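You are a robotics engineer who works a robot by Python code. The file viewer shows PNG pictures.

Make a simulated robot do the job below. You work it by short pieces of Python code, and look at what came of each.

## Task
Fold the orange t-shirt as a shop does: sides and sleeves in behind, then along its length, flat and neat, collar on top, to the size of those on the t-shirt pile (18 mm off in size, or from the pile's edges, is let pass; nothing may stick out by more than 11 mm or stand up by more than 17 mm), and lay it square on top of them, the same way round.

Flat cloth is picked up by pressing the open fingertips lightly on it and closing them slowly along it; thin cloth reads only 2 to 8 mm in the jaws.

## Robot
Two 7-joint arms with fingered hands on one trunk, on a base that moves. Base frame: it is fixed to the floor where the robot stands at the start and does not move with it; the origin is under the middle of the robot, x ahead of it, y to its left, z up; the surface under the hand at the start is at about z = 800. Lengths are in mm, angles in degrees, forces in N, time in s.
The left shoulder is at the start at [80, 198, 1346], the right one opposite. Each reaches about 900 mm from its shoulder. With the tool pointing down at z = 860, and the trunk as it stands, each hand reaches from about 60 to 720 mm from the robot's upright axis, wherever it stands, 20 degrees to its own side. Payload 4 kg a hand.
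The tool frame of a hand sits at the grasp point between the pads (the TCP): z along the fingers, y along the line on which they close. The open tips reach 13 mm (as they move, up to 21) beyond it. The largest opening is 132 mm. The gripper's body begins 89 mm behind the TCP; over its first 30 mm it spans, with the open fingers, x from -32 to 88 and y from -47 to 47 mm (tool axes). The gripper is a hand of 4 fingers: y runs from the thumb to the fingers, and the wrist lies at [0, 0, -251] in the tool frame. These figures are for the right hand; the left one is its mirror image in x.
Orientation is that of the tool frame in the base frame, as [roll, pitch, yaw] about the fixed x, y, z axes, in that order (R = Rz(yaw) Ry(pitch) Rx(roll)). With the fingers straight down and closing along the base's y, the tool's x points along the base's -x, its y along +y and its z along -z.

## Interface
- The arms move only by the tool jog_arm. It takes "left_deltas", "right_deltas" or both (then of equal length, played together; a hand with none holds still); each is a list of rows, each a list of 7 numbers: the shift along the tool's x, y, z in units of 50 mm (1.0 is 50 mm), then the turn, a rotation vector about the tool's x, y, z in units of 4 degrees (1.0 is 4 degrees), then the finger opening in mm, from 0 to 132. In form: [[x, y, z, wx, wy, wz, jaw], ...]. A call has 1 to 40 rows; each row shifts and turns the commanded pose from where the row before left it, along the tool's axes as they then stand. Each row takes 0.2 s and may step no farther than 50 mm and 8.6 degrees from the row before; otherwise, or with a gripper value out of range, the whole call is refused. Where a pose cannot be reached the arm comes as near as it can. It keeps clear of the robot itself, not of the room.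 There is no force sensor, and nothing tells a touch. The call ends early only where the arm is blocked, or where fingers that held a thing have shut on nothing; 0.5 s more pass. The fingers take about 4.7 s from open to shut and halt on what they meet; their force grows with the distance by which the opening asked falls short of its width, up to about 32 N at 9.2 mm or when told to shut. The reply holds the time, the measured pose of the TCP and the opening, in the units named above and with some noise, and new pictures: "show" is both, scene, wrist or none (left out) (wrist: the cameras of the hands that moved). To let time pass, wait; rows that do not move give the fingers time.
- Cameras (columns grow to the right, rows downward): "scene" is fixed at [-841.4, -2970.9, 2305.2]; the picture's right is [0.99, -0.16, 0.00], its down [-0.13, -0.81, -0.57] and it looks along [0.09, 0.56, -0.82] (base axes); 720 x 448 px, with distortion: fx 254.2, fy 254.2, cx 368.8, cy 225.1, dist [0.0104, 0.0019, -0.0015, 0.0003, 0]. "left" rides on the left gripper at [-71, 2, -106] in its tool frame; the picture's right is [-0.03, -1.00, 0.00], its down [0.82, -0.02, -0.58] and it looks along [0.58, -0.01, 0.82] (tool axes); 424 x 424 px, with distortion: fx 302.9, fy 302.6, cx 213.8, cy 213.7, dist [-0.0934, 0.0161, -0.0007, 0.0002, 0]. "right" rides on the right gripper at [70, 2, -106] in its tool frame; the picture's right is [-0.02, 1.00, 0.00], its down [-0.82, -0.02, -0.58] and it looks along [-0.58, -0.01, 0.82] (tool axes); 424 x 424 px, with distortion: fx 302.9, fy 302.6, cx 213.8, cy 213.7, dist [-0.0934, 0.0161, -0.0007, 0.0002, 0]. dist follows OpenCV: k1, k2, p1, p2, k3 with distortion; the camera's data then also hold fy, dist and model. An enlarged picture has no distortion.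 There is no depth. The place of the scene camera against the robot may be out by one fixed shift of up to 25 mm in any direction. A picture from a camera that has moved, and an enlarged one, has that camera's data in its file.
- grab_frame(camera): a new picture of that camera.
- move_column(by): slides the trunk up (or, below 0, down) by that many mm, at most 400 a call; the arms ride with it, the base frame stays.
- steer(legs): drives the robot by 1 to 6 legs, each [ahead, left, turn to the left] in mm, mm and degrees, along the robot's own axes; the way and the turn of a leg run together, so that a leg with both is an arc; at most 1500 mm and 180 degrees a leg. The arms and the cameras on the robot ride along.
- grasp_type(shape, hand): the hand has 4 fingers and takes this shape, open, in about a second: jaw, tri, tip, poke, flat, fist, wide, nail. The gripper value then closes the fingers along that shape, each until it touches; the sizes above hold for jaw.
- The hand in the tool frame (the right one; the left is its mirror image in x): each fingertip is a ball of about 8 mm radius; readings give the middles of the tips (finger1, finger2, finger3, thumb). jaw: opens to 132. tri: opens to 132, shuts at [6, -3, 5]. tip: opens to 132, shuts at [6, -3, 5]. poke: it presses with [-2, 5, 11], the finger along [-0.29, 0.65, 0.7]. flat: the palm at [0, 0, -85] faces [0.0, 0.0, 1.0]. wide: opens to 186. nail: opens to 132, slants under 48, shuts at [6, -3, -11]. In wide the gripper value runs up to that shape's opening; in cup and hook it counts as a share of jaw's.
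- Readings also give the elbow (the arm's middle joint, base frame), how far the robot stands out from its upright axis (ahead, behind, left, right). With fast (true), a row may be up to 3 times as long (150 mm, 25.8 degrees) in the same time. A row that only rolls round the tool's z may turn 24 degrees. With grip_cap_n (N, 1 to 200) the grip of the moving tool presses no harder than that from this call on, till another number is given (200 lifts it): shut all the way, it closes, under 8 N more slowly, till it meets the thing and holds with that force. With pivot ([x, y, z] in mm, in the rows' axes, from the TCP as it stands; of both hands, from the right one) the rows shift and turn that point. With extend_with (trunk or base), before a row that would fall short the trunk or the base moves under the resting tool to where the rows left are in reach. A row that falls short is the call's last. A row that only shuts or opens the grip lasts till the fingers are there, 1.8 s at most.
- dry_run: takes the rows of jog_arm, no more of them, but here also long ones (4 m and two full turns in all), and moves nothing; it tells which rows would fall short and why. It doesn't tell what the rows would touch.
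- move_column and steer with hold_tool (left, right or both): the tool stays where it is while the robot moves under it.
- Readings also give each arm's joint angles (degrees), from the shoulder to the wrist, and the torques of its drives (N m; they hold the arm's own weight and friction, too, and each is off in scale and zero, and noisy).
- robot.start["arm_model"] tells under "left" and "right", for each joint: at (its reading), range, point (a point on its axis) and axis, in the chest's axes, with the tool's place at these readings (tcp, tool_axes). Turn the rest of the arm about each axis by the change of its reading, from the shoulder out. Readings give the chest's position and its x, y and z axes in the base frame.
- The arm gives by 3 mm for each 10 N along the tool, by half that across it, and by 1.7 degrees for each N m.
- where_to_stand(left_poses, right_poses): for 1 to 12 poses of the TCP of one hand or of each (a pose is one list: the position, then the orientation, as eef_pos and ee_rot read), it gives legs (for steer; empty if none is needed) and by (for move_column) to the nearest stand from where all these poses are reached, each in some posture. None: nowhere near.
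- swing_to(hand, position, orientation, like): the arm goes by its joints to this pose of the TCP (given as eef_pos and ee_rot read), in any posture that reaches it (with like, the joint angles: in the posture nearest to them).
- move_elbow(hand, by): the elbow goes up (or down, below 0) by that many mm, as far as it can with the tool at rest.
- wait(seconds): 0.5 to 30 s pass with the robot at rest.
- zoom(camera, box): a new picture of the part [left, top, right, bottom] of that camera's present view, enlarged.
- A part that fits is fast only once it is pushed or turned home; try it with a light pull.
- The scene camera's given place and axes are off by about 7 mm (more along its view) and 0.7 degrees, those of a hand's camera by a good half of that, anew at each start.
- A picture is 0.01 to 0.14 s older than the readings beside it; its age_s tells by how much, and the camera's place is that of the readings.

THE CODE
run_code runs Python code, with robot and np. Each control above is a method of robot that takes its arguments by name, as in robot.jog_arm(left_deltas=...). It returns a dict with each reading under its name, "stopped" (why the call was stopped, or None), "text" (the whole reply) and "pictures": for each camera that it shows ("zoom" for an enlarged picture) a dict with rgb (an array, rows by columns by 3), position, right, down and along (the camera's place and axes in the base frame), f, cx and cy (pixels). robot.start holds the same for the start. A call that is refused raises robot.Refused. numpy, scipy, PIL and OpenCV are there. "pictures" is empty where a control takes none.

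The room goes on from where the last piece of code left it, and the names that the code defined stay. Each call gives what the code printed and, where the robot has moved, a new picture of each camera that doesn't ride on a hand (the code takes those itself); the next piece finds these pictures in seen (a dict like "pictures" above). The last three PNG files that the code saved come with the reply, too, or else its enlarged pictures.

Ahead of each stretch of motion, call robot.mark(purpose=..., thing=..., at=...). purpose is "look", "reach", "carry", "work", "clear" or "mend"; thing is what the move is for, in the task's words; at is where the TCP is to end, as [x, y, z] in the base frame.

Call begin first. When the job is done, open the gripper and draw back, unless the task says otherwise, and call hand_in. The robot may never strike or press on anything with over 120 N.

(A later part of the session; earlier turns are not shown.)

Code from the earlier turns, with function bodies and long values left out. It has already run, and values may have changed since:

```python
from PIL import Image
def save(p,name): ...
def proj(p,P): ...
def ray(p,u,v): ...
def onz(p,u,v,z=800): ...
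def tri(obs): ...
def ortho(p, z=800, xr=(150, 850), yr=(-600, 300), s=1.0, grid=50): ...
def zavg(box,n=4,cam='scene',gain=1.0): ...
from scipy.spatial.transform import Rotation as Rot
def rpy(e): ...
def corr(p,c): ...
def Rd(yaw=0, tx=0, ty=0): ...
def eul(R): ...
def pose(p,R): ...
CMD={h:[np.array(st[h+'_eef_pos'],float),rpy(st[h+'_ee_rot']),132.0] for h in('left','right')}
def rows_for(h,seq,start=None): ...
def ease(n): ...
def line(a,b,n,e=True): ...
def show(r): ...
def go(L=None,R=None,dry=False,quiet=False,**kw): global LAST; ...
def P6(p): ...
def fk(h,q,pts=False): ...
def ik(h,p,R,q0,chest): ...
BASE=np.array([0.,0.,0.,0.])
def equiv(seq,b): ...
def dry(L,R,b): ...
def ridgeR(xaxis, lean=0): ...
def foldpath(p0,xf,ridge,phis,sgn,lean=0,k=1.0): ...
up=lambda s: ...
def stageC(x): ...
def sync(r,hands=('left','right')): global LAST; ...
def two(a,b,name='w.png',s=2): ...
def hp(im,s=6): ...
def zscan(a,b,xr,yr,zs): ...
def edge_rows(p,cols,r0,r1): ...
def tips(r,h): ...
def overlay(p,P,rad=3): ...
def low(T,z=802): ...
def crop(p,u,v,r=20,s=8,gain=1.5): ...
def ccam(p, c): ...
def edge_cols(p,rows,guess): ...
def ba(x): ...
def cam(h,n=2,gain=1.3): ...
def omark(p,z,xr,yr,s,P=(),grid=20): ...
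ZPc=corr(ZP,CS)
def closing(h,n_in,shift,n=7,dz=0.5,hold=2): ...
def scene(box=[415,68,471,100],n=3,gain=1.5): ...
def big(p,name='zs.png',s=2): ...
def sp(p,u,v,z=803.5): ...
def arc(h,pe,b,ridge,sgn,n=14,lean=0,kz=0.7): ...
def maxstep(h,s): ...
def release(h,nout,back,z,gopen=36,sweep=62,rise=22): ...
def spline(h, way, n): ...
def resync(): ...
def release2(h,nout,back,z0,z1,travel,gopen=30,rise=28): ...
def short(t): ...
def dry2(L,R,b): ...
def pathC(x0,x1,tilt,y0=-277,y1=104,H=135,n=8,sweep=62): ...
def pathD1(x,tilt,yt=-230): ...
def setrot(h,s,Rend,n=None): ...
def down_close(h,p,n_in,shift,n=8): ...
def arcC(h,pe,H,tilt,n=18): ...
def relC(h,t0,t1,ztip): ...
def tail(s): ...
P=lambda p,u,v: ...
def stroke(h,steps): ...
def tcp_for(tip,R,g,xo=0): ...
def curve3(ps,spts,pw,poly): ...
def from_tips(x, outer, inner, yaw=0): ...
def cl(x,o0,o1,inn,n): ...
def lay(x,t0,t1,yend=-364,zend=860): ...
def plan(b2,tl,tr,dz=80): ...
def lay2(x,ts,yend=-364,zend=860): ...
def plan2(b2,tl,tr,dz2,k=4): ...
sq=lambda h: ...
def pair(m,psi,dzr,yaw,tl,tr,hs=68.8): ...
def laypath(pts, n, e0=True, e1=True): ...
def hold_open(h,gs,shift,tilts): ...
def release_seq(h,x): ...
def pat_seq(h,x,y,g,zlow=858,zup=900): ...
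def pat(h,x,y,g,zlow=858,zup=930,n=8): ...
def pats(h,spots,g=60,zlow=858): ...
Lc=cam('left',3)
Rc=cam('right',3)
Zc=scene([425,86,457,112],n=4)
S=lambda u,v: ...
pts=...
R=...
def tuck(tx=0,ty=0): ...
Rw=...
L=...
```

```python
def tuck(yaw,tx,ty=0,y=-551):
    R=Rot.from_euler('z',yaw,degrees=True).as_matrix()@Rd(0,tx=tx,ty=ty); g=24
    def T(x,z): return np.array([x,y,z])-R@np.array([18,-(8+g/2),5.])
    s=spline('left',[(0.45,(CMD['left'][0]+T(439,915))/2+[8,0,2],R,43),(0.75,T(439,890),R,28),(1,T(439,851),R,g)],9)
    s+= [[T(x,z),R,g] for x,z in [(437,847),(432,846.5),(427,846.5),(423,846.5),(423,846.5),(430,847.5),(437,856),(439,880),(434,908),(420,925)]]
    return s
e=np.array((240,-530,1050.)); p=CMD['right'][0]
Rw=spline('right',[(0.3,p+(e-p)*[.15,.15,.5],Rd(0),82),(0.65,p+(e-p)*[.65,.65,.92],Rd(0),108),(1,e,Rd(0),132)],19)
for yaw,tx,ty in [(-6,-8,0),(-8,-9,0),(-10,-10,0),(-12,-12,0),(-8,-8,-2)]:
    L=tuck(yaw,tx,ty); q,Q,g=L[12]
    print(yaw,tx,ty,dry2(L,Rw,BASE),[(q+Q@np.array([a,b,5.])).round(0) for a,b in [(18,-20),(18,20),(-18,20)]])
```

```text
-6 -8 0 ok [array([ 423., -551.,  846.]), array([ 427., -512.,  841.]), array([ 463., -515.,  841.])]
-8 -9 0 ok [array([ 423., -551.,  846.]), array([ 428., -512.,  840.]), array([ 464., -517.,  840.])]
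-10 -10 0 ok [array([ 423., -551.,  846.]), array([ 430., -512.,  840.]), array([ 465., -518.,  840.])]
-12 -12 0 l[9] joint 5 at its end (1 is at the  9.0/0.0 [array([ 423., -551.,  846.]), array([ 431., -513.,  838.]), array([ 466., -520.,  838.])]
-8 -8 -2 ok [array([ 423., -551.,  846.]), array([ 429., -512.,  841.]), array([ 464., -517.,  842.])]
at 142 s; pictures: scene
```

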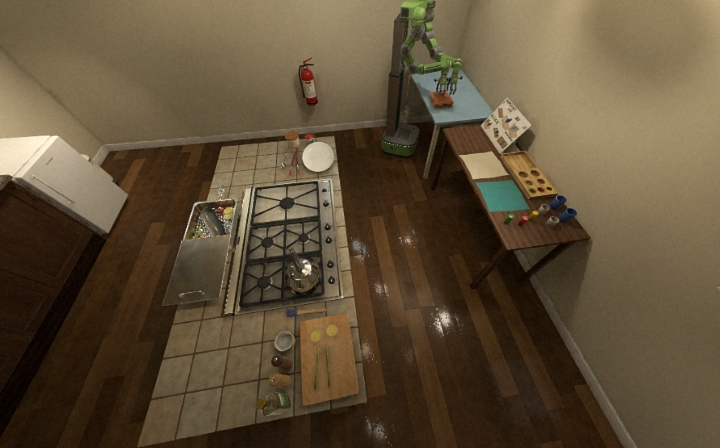

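```python
L=tuck(-8,-9,0)
Rw=spline('right',[(0.3,p+(e-p)*[.15,.15,.5],Rd(0),82),(0.65,p+(e-p)*[.65,.65,.92],Rd(0),108),(1,e,Rd(0),132)],13)
d=dry2(L[:13],Rw,BASE); print(d)
if d=='ok':
    robot.mark(purpose='work',thing='orange t-shirt',at=[float(v) for v in L[12][0].round(0)])
    r=go(L[:13],Rw); print(tips(r,'left').round(1))
    Ld=cam('left',3); Rd_=cam('right',3); two(Ld,Rd_,'w.png')
    Zd=scene([425,86,457,112],n=4); big(Zd,'z5.png')
```

```text
ok
t 144.7 stopped None
left pos [444.2, -532.4, 848.6] cmd [ 443.7 -533.2  848.3] rot [-170.9, -0.1, 172.2] grip 23.7
   tips [[-17.9, 19.6, 5.5], [18.1, 20.1, 4.9], [16.8, -19.6, 4.9], [-18.5, -20.0, 5.1]] 
   q [-33.1, 41.9, 1.0, 34.7, 161.9, 83.5, -63.4] tau [-0.27, 15.95, 9.56, 7.83, 0.19, -0.11, 0.03]
right pos [241.2, -530.0, 1050.5] cmd [ 240. -530. 1050.] rot [-179.9, 0.0, 180.0] grip 131.4
   tips [[17.7, 73.9, 5.9], [-18.7, 74.1, 5.7], [-18.0, -74.0, 4.7], [18.8, -74.0, 5.9]] 
   q [5.7, -52.0, 88.2, 79.2, 114.2, 154.5, -8.5] tau [-0.23, 3.58, 10.53, 6.61, -0.11, 0.02, -0.01]
chest [18.7, -161.9, 1421.8] base [17.8, -156.1, -27.0]
[[ 464.4 -516.5  840. ]
 [ 428.8 -511.   840.6]
 [ 424.8 -550.1  846.9]
 [ 459.7 -555.3  846.7]]
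at 145 s; pictures: scene, w.png, z5.png
```

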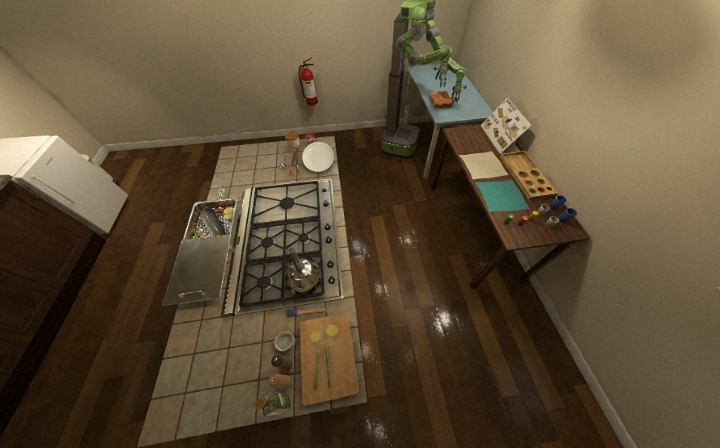

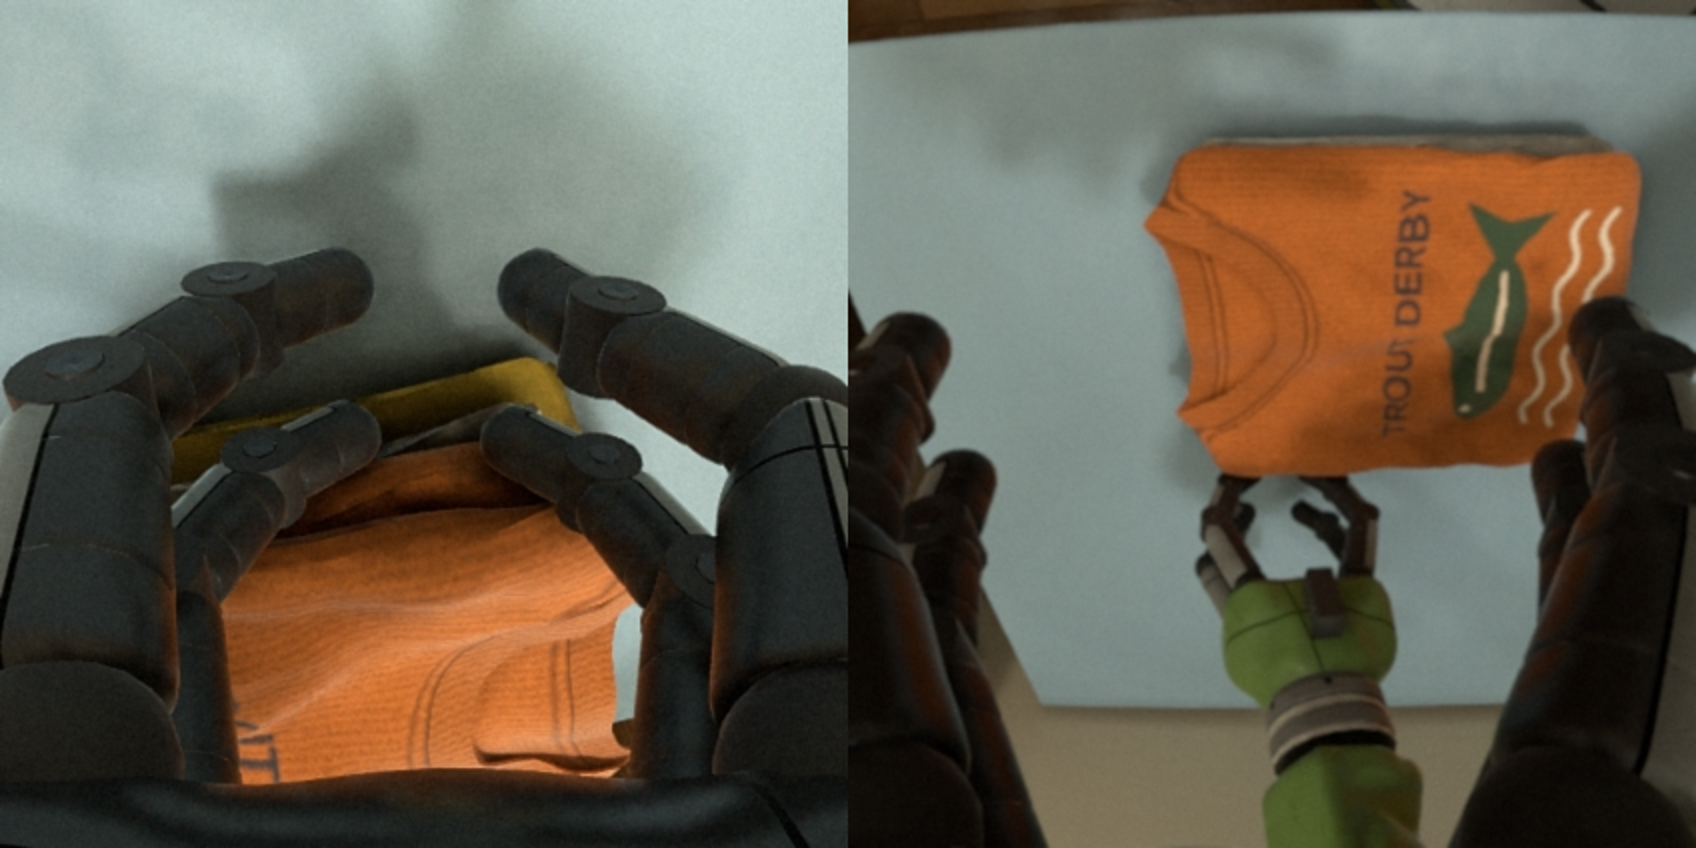

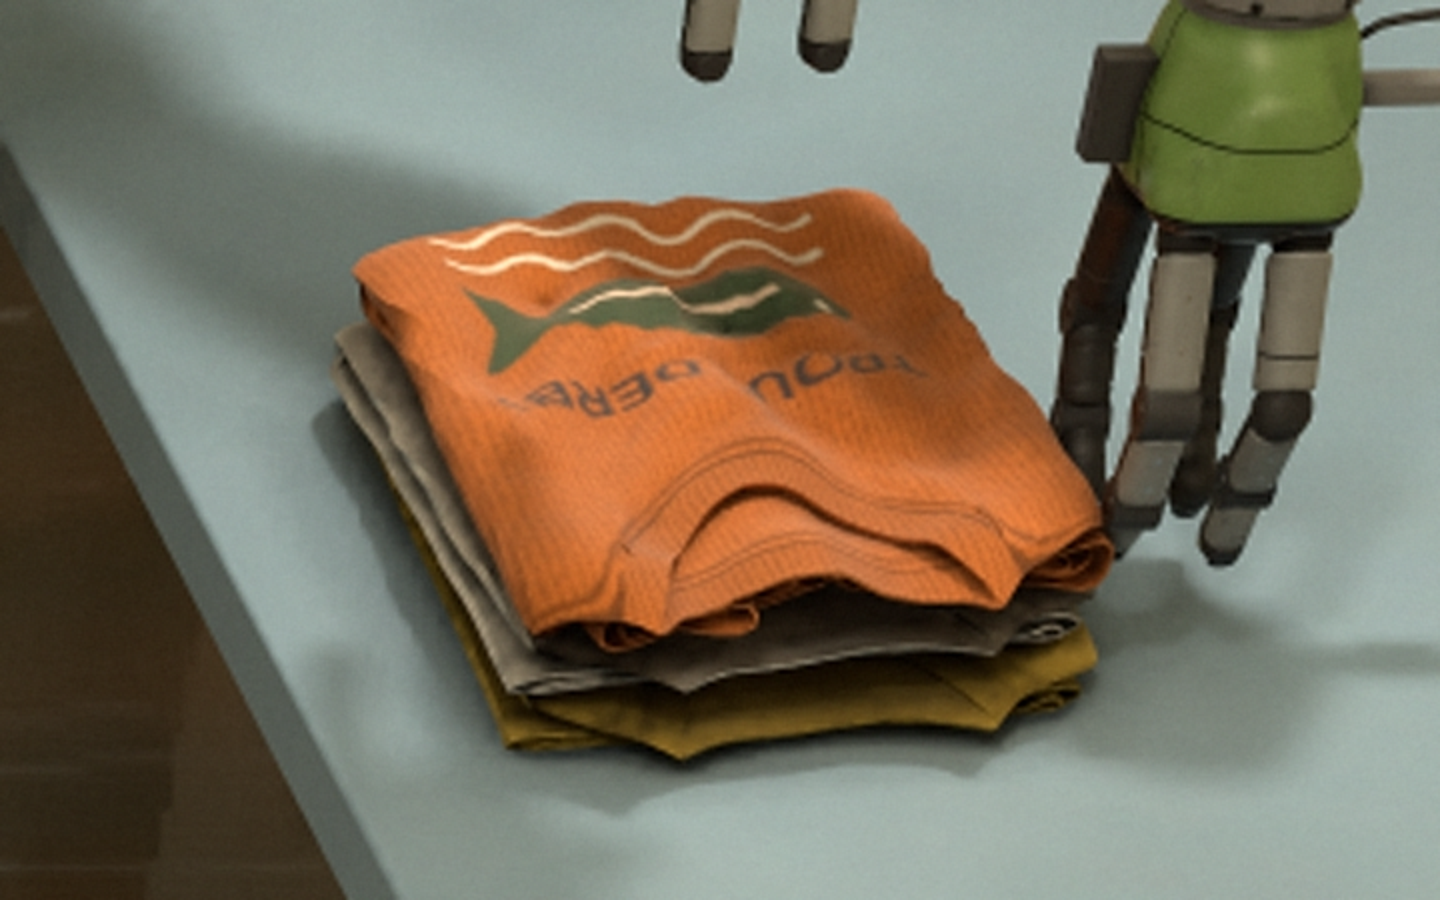

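```python
Q=L[12][1]; q=L[12][0]
L2=[[q+[-2.5,0,0],Q,24],[q+[-2.5,0,0],Q,24],[q+[5,0,0.5],Q,24],[q+[13,0,8],Q,24],[q+[15,2,32],Q,29]]
sv=CMD['left']; CMD['left']=L2[-1]
L3=spline('left',[(0.45,np.array([440,-512,935.]),setrot(Q,Rd(0),0.5) if False else Q,45),(1,np.array([400,-470,975.]),Rd(0),68)],7)
CMD['left']=sv
r=go(L2+L3,dry=True)
```

```text
every row is in reach
left fingertips at the last pose, as now bent (base frame): [[419.0, -449.0, 970.0], [383.0, -449.0, 970.0], [383.0, -488.0, 970.0], [420.0, -489.0, 970.0]]
at 145 s; pictures: scene
```

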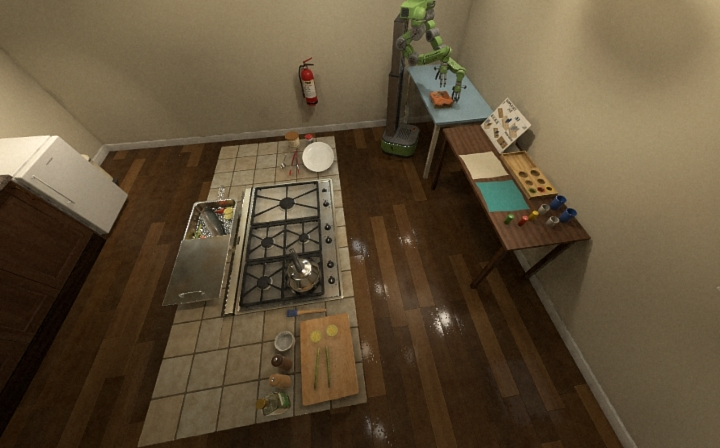

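```python
r=go(L2[:2],quiet=True)
robot.mark(purpose='clear',thing='orange t-shirt',at=[400,-470,975])
r=go(L2[2:]+L3)
Le=cam('left',4); Re=cam('right',4); two(Le,Re,'w.png')
Ze=scene([425,86,457,112],n=4); big(Ze,'z5.png')
Image.fromarray(np.hstack([ortho(p,853,(190,450),(-630,-310),2.4,20) for p in (Le,Re)])).save('o.png')
```

```text
t 148.3 stopped None
left pos [400.4, -468.4, 974.7] cmd [ 400. -470.  975.] rot [-179.9, -0.2, 179.9] grip 67.2
   tips [[-17.5, 41.4, 5.8], [17.8, 41.6, 6.0], [18.2, -42.2, 5.8], [-18.9, -41.8, 5.4]] 
   q [-36.5, 16.1, 32.0, 58.3, 129.8, 135.1, -76.8] tau [0.07, 13.34, 9.88, 8.35, -0.02, -0.07, -0.01]
right pos [241.1, -529.6, 1050.5] cmd [ 240. -530. 1050.] rot [-179.9, 0.0, 180.0] grip 132.0
   tips [[17.7, 73.9, 5.9], [-18.7, 74.1, 5.7], [-18.0, -74.0, 4.7], [18.8, -74.0, 5.9]] 
   q [5.7, -51.9, 88.2, 79.2, 114.2, 154.5, -8.5] tau [0.42, 4.1, 10.77, 6.27, -0.01, 0.04, -0.02]
chest [18.3, -161.4, 1421.8] base [17.8, -156.1, -27.0]
at 148 s; pictures: scene, w.png, z5.png, o.png
```

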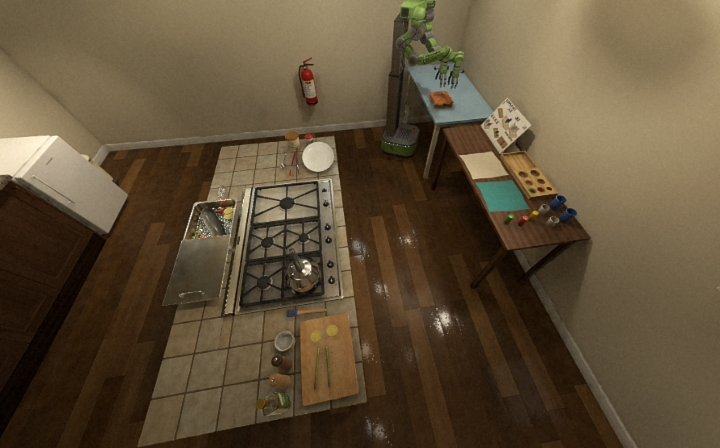

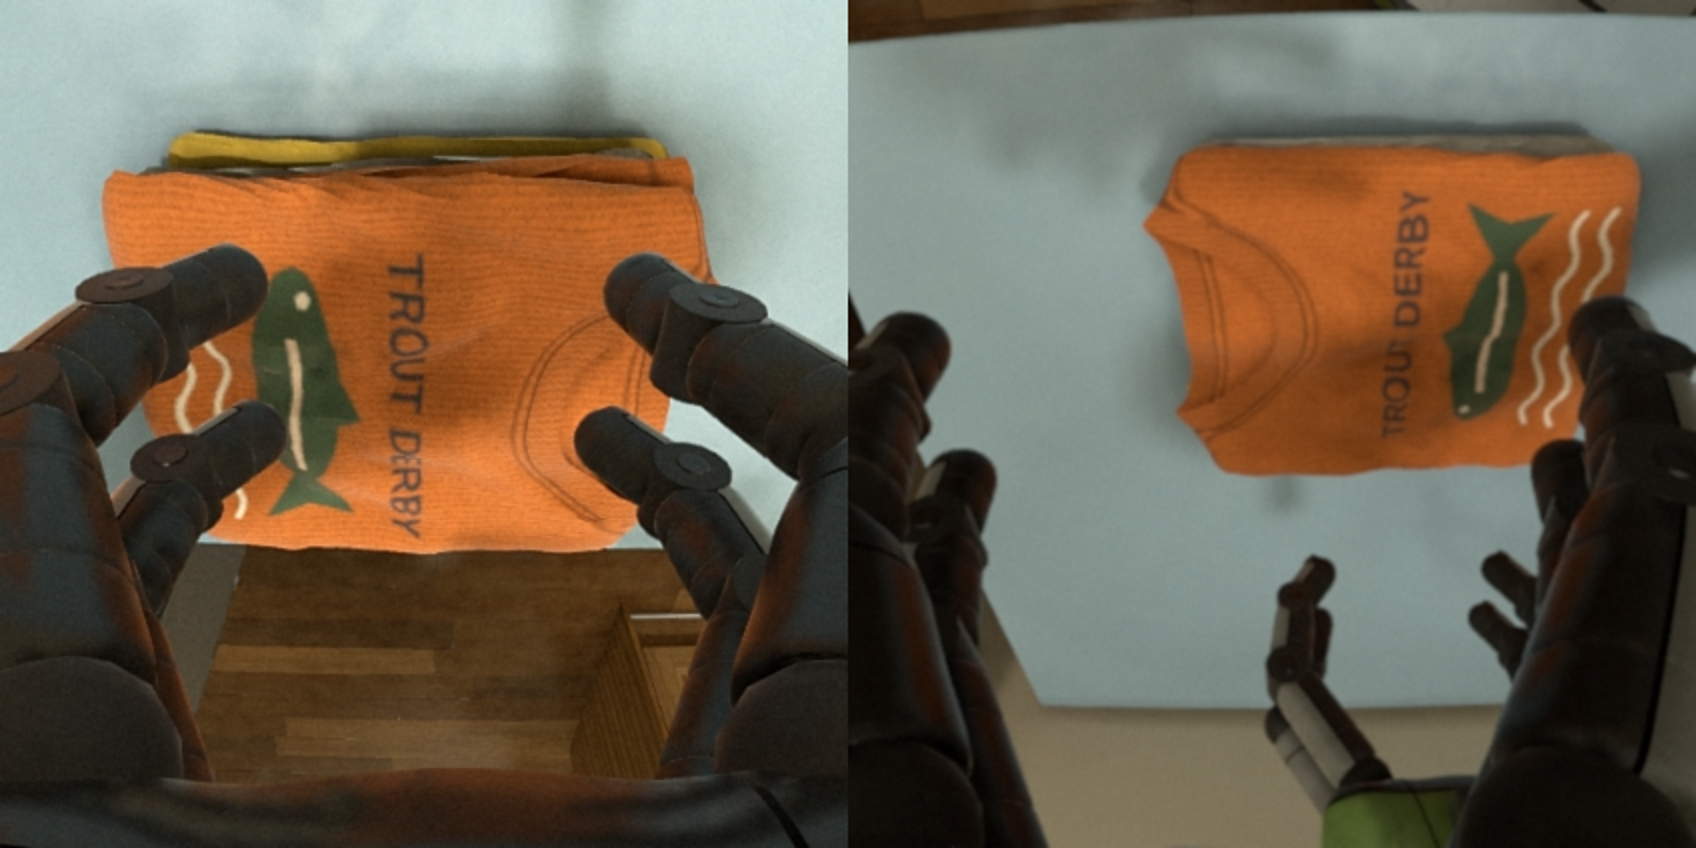

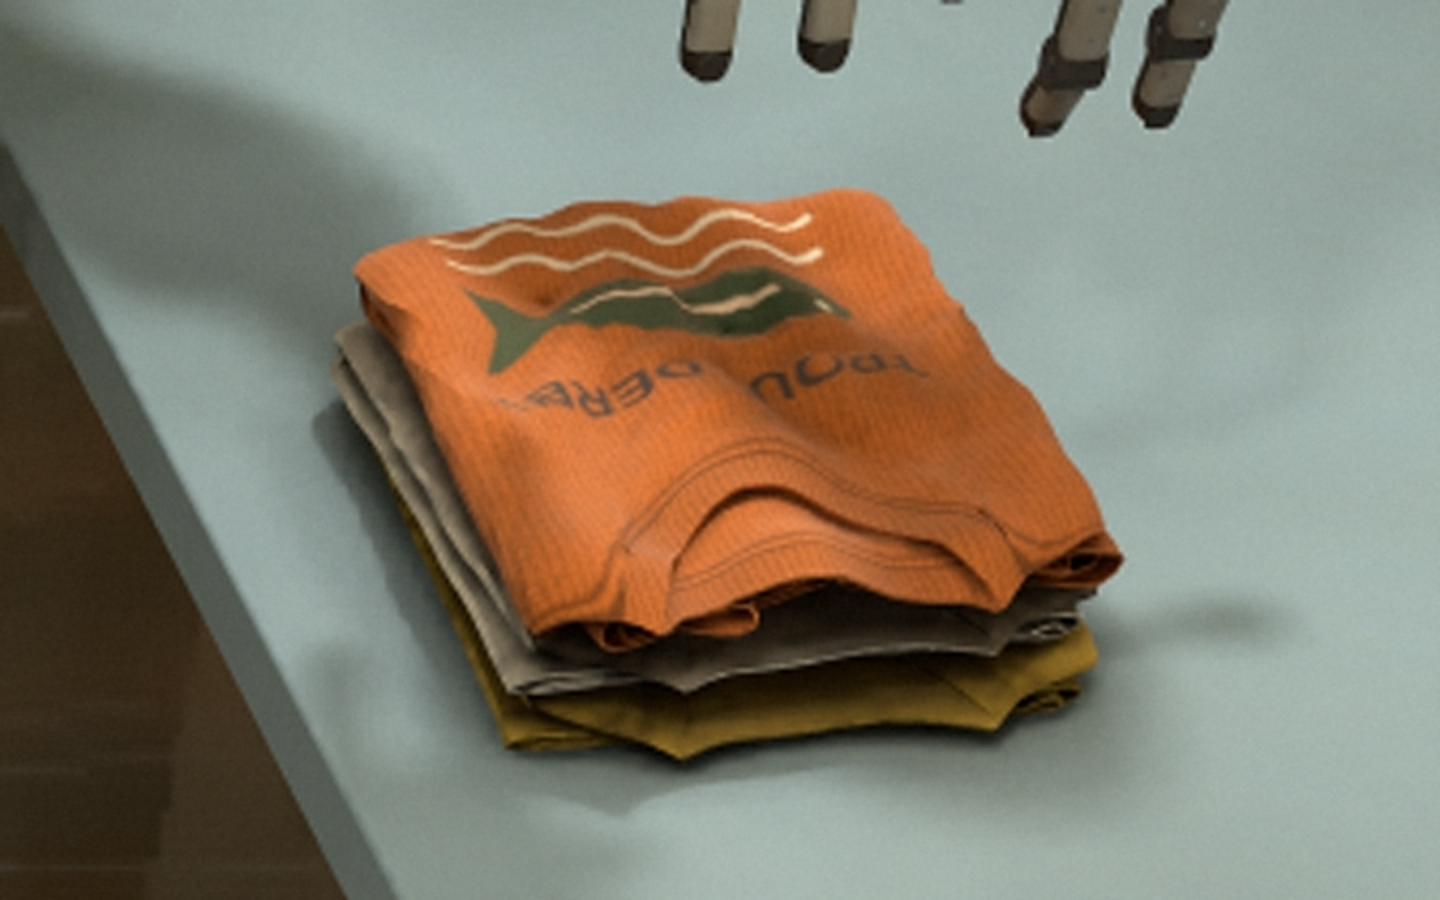

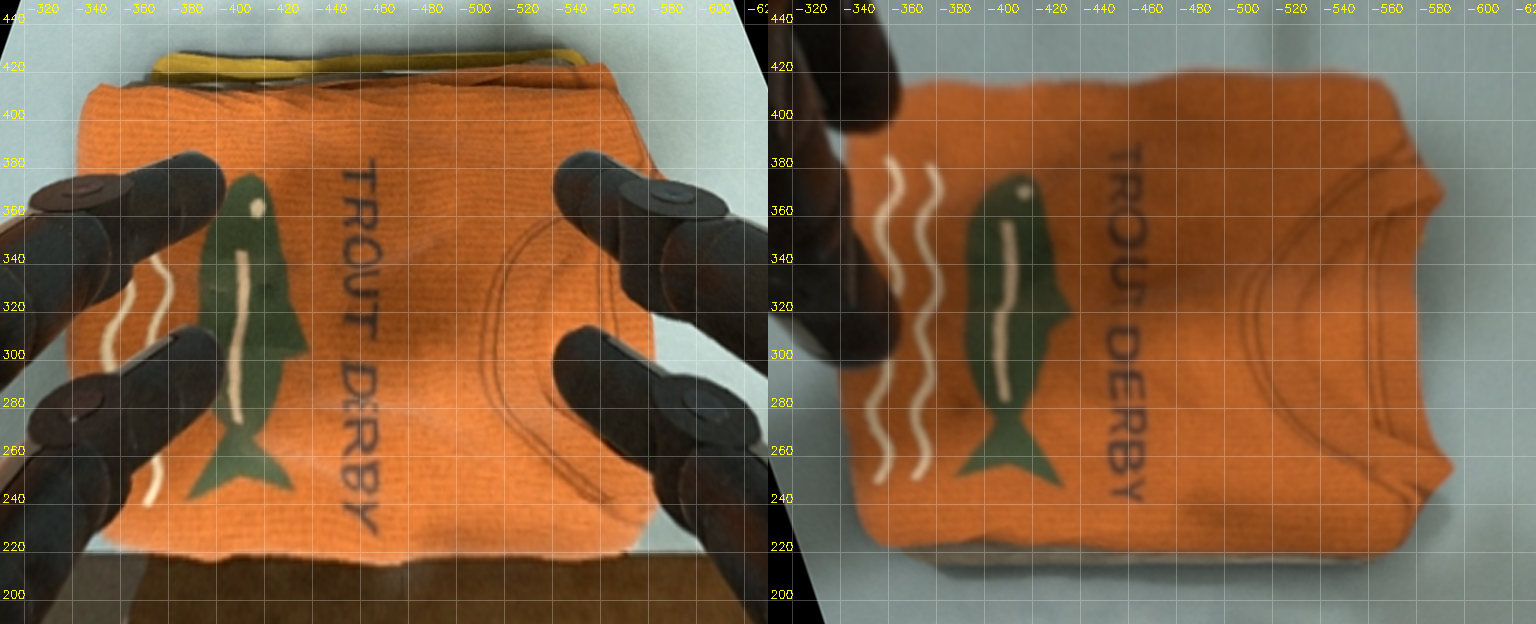

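```python
S=lambda u,v:(Ze,u/2,v/2)
pts=[('near neck',[S(662,637),P(Re,1144,225)]),('far neck',[S(1003,612),P(Re,1176,413)]),('near sh',[S(535,637),P(Re,1180,158)]),('far sh',[S(1105,530),P(Le,692,190)]),('far hem',[S(1124,560),P(Le,687,158)]),('fold far',[S(893,205),P(Le,118,171)]),
('fin',[P(Le,360,421),P(Re,1443,335)]),('D',[P(Le,405,441),P(Re,1407,313)]),('apex',[P(Le,511,425),P(Re,1318,320)]),('eye',[P(Le,301,300),P(Re,1465,409)])]
for name,obs in pts:
    X,res=tri(obs); print(name,X.round(1),np.round(res,1))
for u,v in [(104,205),(143,410)]:
    p,a,b=P(Le,u,v); print('fold edge',onz(p,a,b,852).round(0))
for u,v in [(1641,180),(1630,280)]:
    p,a,b=P(Re,u,v); print('fold edge',onz(p,a,b,852).round(0))
# pile against the picture from the start
a=ortho(ZPc,810,(170,470),(-640,-300),2,20); b=ortho(Ze,810,(170,470),(-640,-300),2,20)
Image.fromarray(np.hstack([a,b])).save('o.png')
for pp,nm in [(Le,'l')]:
    print(nm)
Zs=scene([436,100,456,112],n=6,gain=2.2); big(Zs,'z9.png')
```

```text
near neck [ 256.1 -594.8  853.5] [1.1 1.1]
far neck [ 372.7 -592.4  849.7] [0.3 0.3]
near sh [ 224.1 -574.   845.1] [0.9 0.9]
far sh [ 413.9 -564.9  858.5] [0.6 0.6]
far hem [ 423.1 -565.   847.6] [0.8 0.8]
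fold far [ 414.8 -353.8  855.3] [0.6 0.6]
fin [ 313.1 -440.2  867. ] [0.3 0.3]
D [ 301.  -460.1  864.8] [0. 0.]
apex [ 307.  -507.4  859.6] [0.8 0.8]
eye [ 366.3 -418.1  859.4] [0.2 0.2]
fold edge [ 402. -344.  852.]
fold edge [ 307. -337.  852.]
fold edge [ 235. -346.  852.]
fold edge [ 288. -337.  852.]
l
at 148 s; pictures: o.png, z9.png
```

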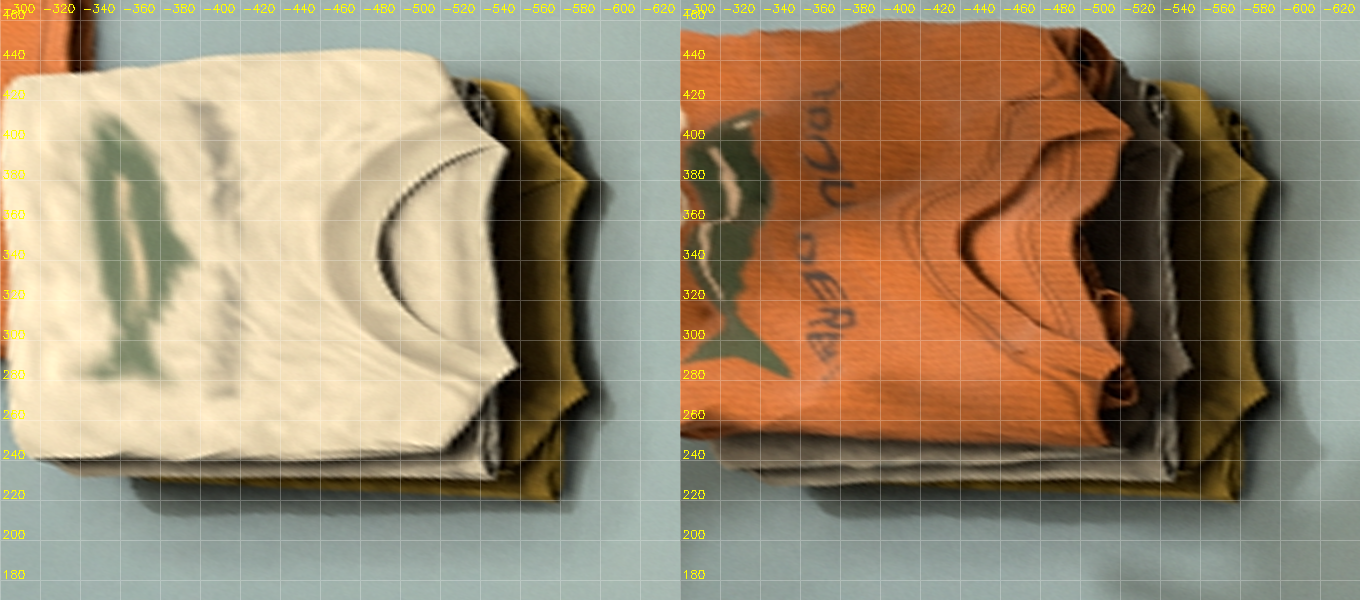

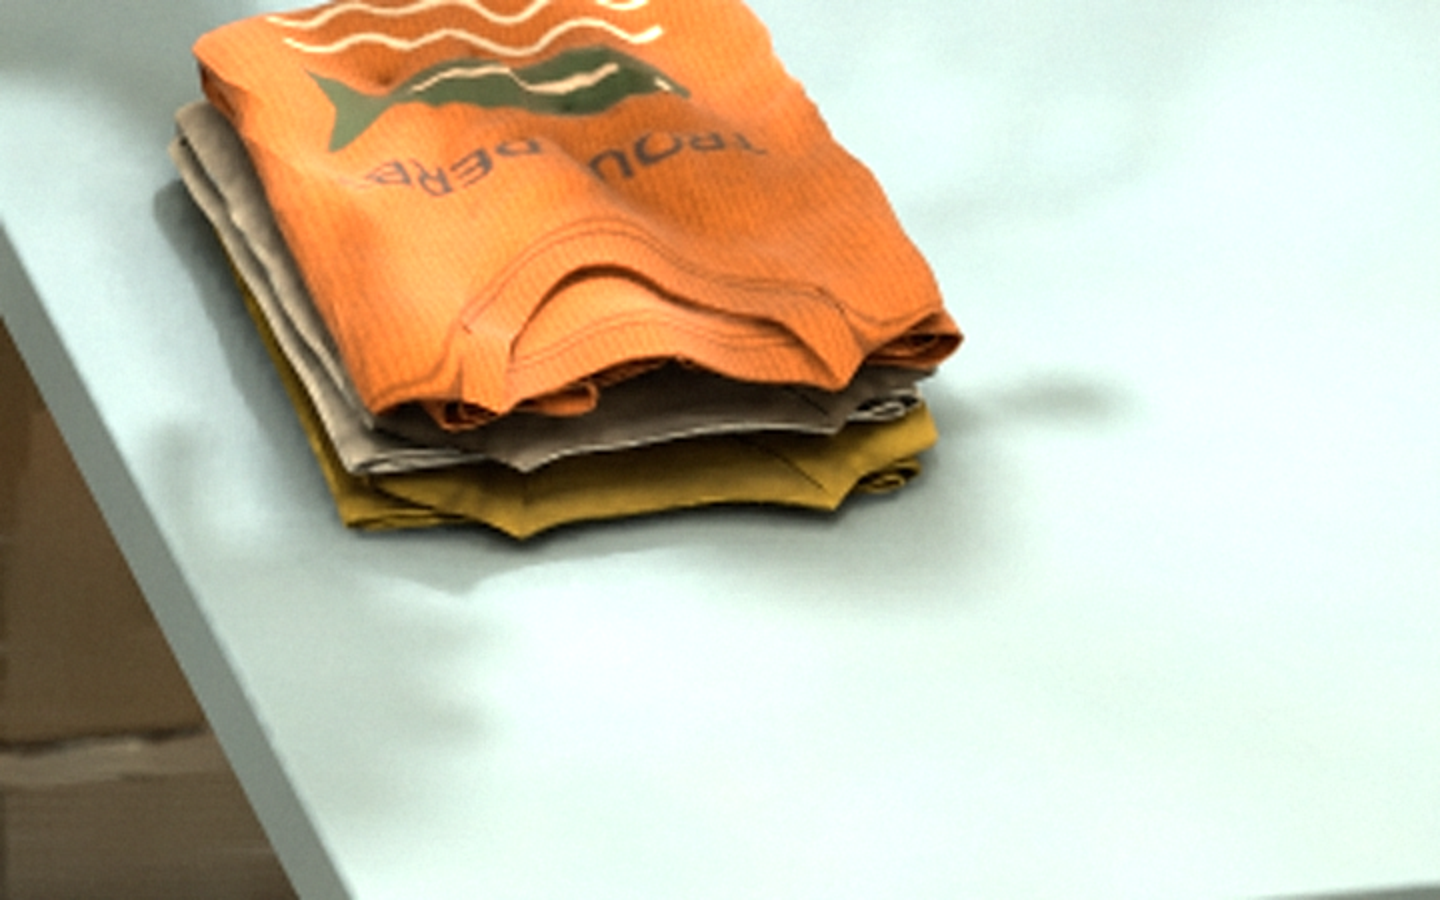

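```python
L=spline('left',[(0.45,np.array([402,-420,1030.]),Rd(0),98),(0.85,np.array([405,-335,1052.]),Rd(0),123),(1,np.array([405,-322,1054.]),Rd(0),132)],12)
t=robot.dry_run(left_deltas=rows_for('left',L))['text']; print(t[:200])
if t.startswith('every row'):
    robot.mark(purpose='clear',thing='orange t-shirt',at=[405,-322,1054])
    r=go(L)
Zf=scene([425,86,457,112],n=4); big(Zf,'z5.png')
Zg=scene([385,45,505,135],n=2); big(Zg,'zw.png')
print(np.abs(Zf['rgb'][90:380,160:570].astype(float)-Ze['rgb'][90:380,160:570]).mean())
```

```text
every row is in reach
left fingertips at the last pose, as now bent (base frame): [[424.0, -280.0, 1048.0], [388.0, -280.0, 1048.0], [388.0, -363.0, 1049.0], [425.0, -363.0, 1048.0]]
t 151.7 stopped None
left pos [405.9, -320.6, 1053.6] cmd [ 405. -322. 1054.] rot [-179.9, -0.2, 179.9] grip 131.4
   tips [[-18.3, 74.3, 4.5], [17.8, 74.0, 5.5], [17.7, -74.1, 5.1], [-19.3, -74.1, 4.5]] 
   q [-25.7, -23.8, 77.0, 64.3, 108.3, 161.4, -109.1] tau [-0.14, 8.45, 9.91, 7.4, -0.03, -0.09, 0.01]
right pos [241.4, -529.2, 1050.6] cmd [ 240. -530. 1050.] rot [-179.8, 0.0, 180.0] grip 132.0
   tips [[17.7, 73.9, 5.9], [-18.7, 74.1, 5.7], [-18.0, -74.0, 4.7], [18.8, -74.0, 5.9]] 
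   q [5.7, -51.8, 88.2, 79.0, 114.2, 154.5, -8.5] tau [0.05, 3.77, 10.41, 6.95, -0.03, 0.08, -0.08]
chest [18.2, -160.6, 1421.8] base [17.8, -156.1, -27.0]
13.711247546958228
at 152 s; pictures: scene, z5.png, zw.png
```

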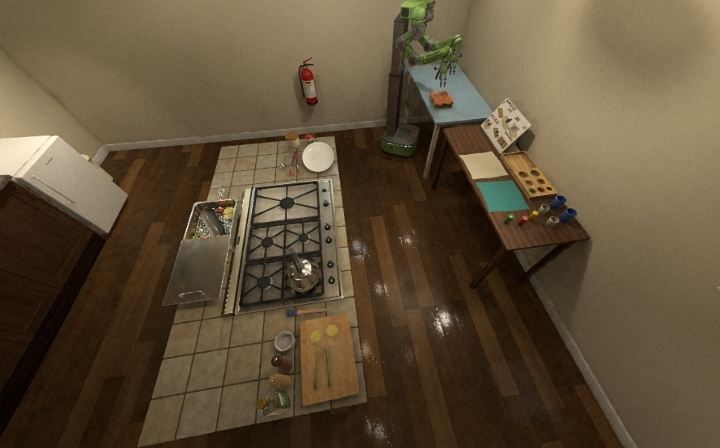

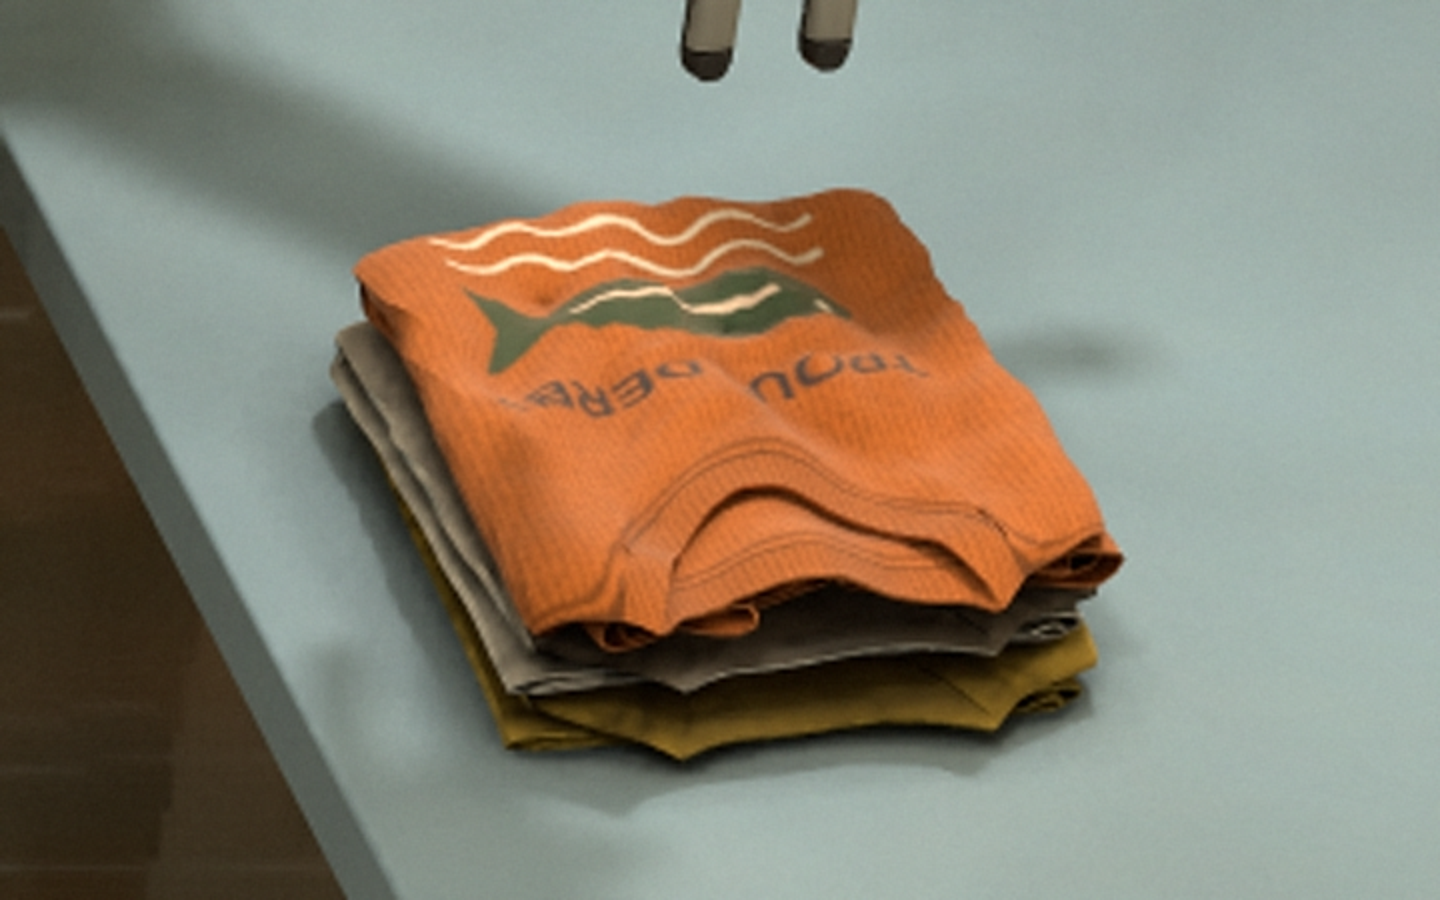

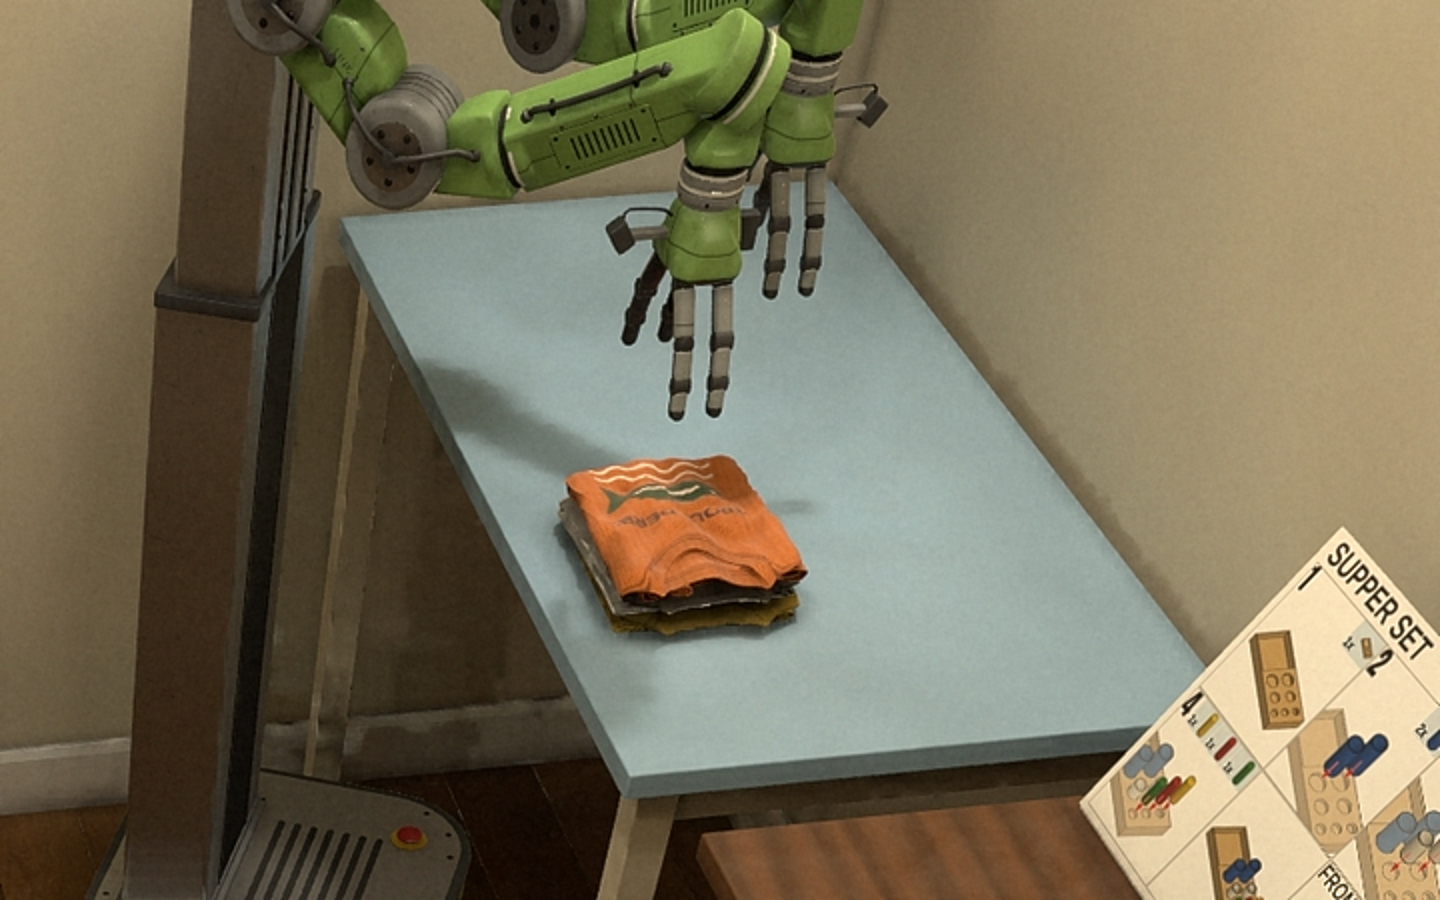

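Request:
hand_in()

```text
Handed in.
```

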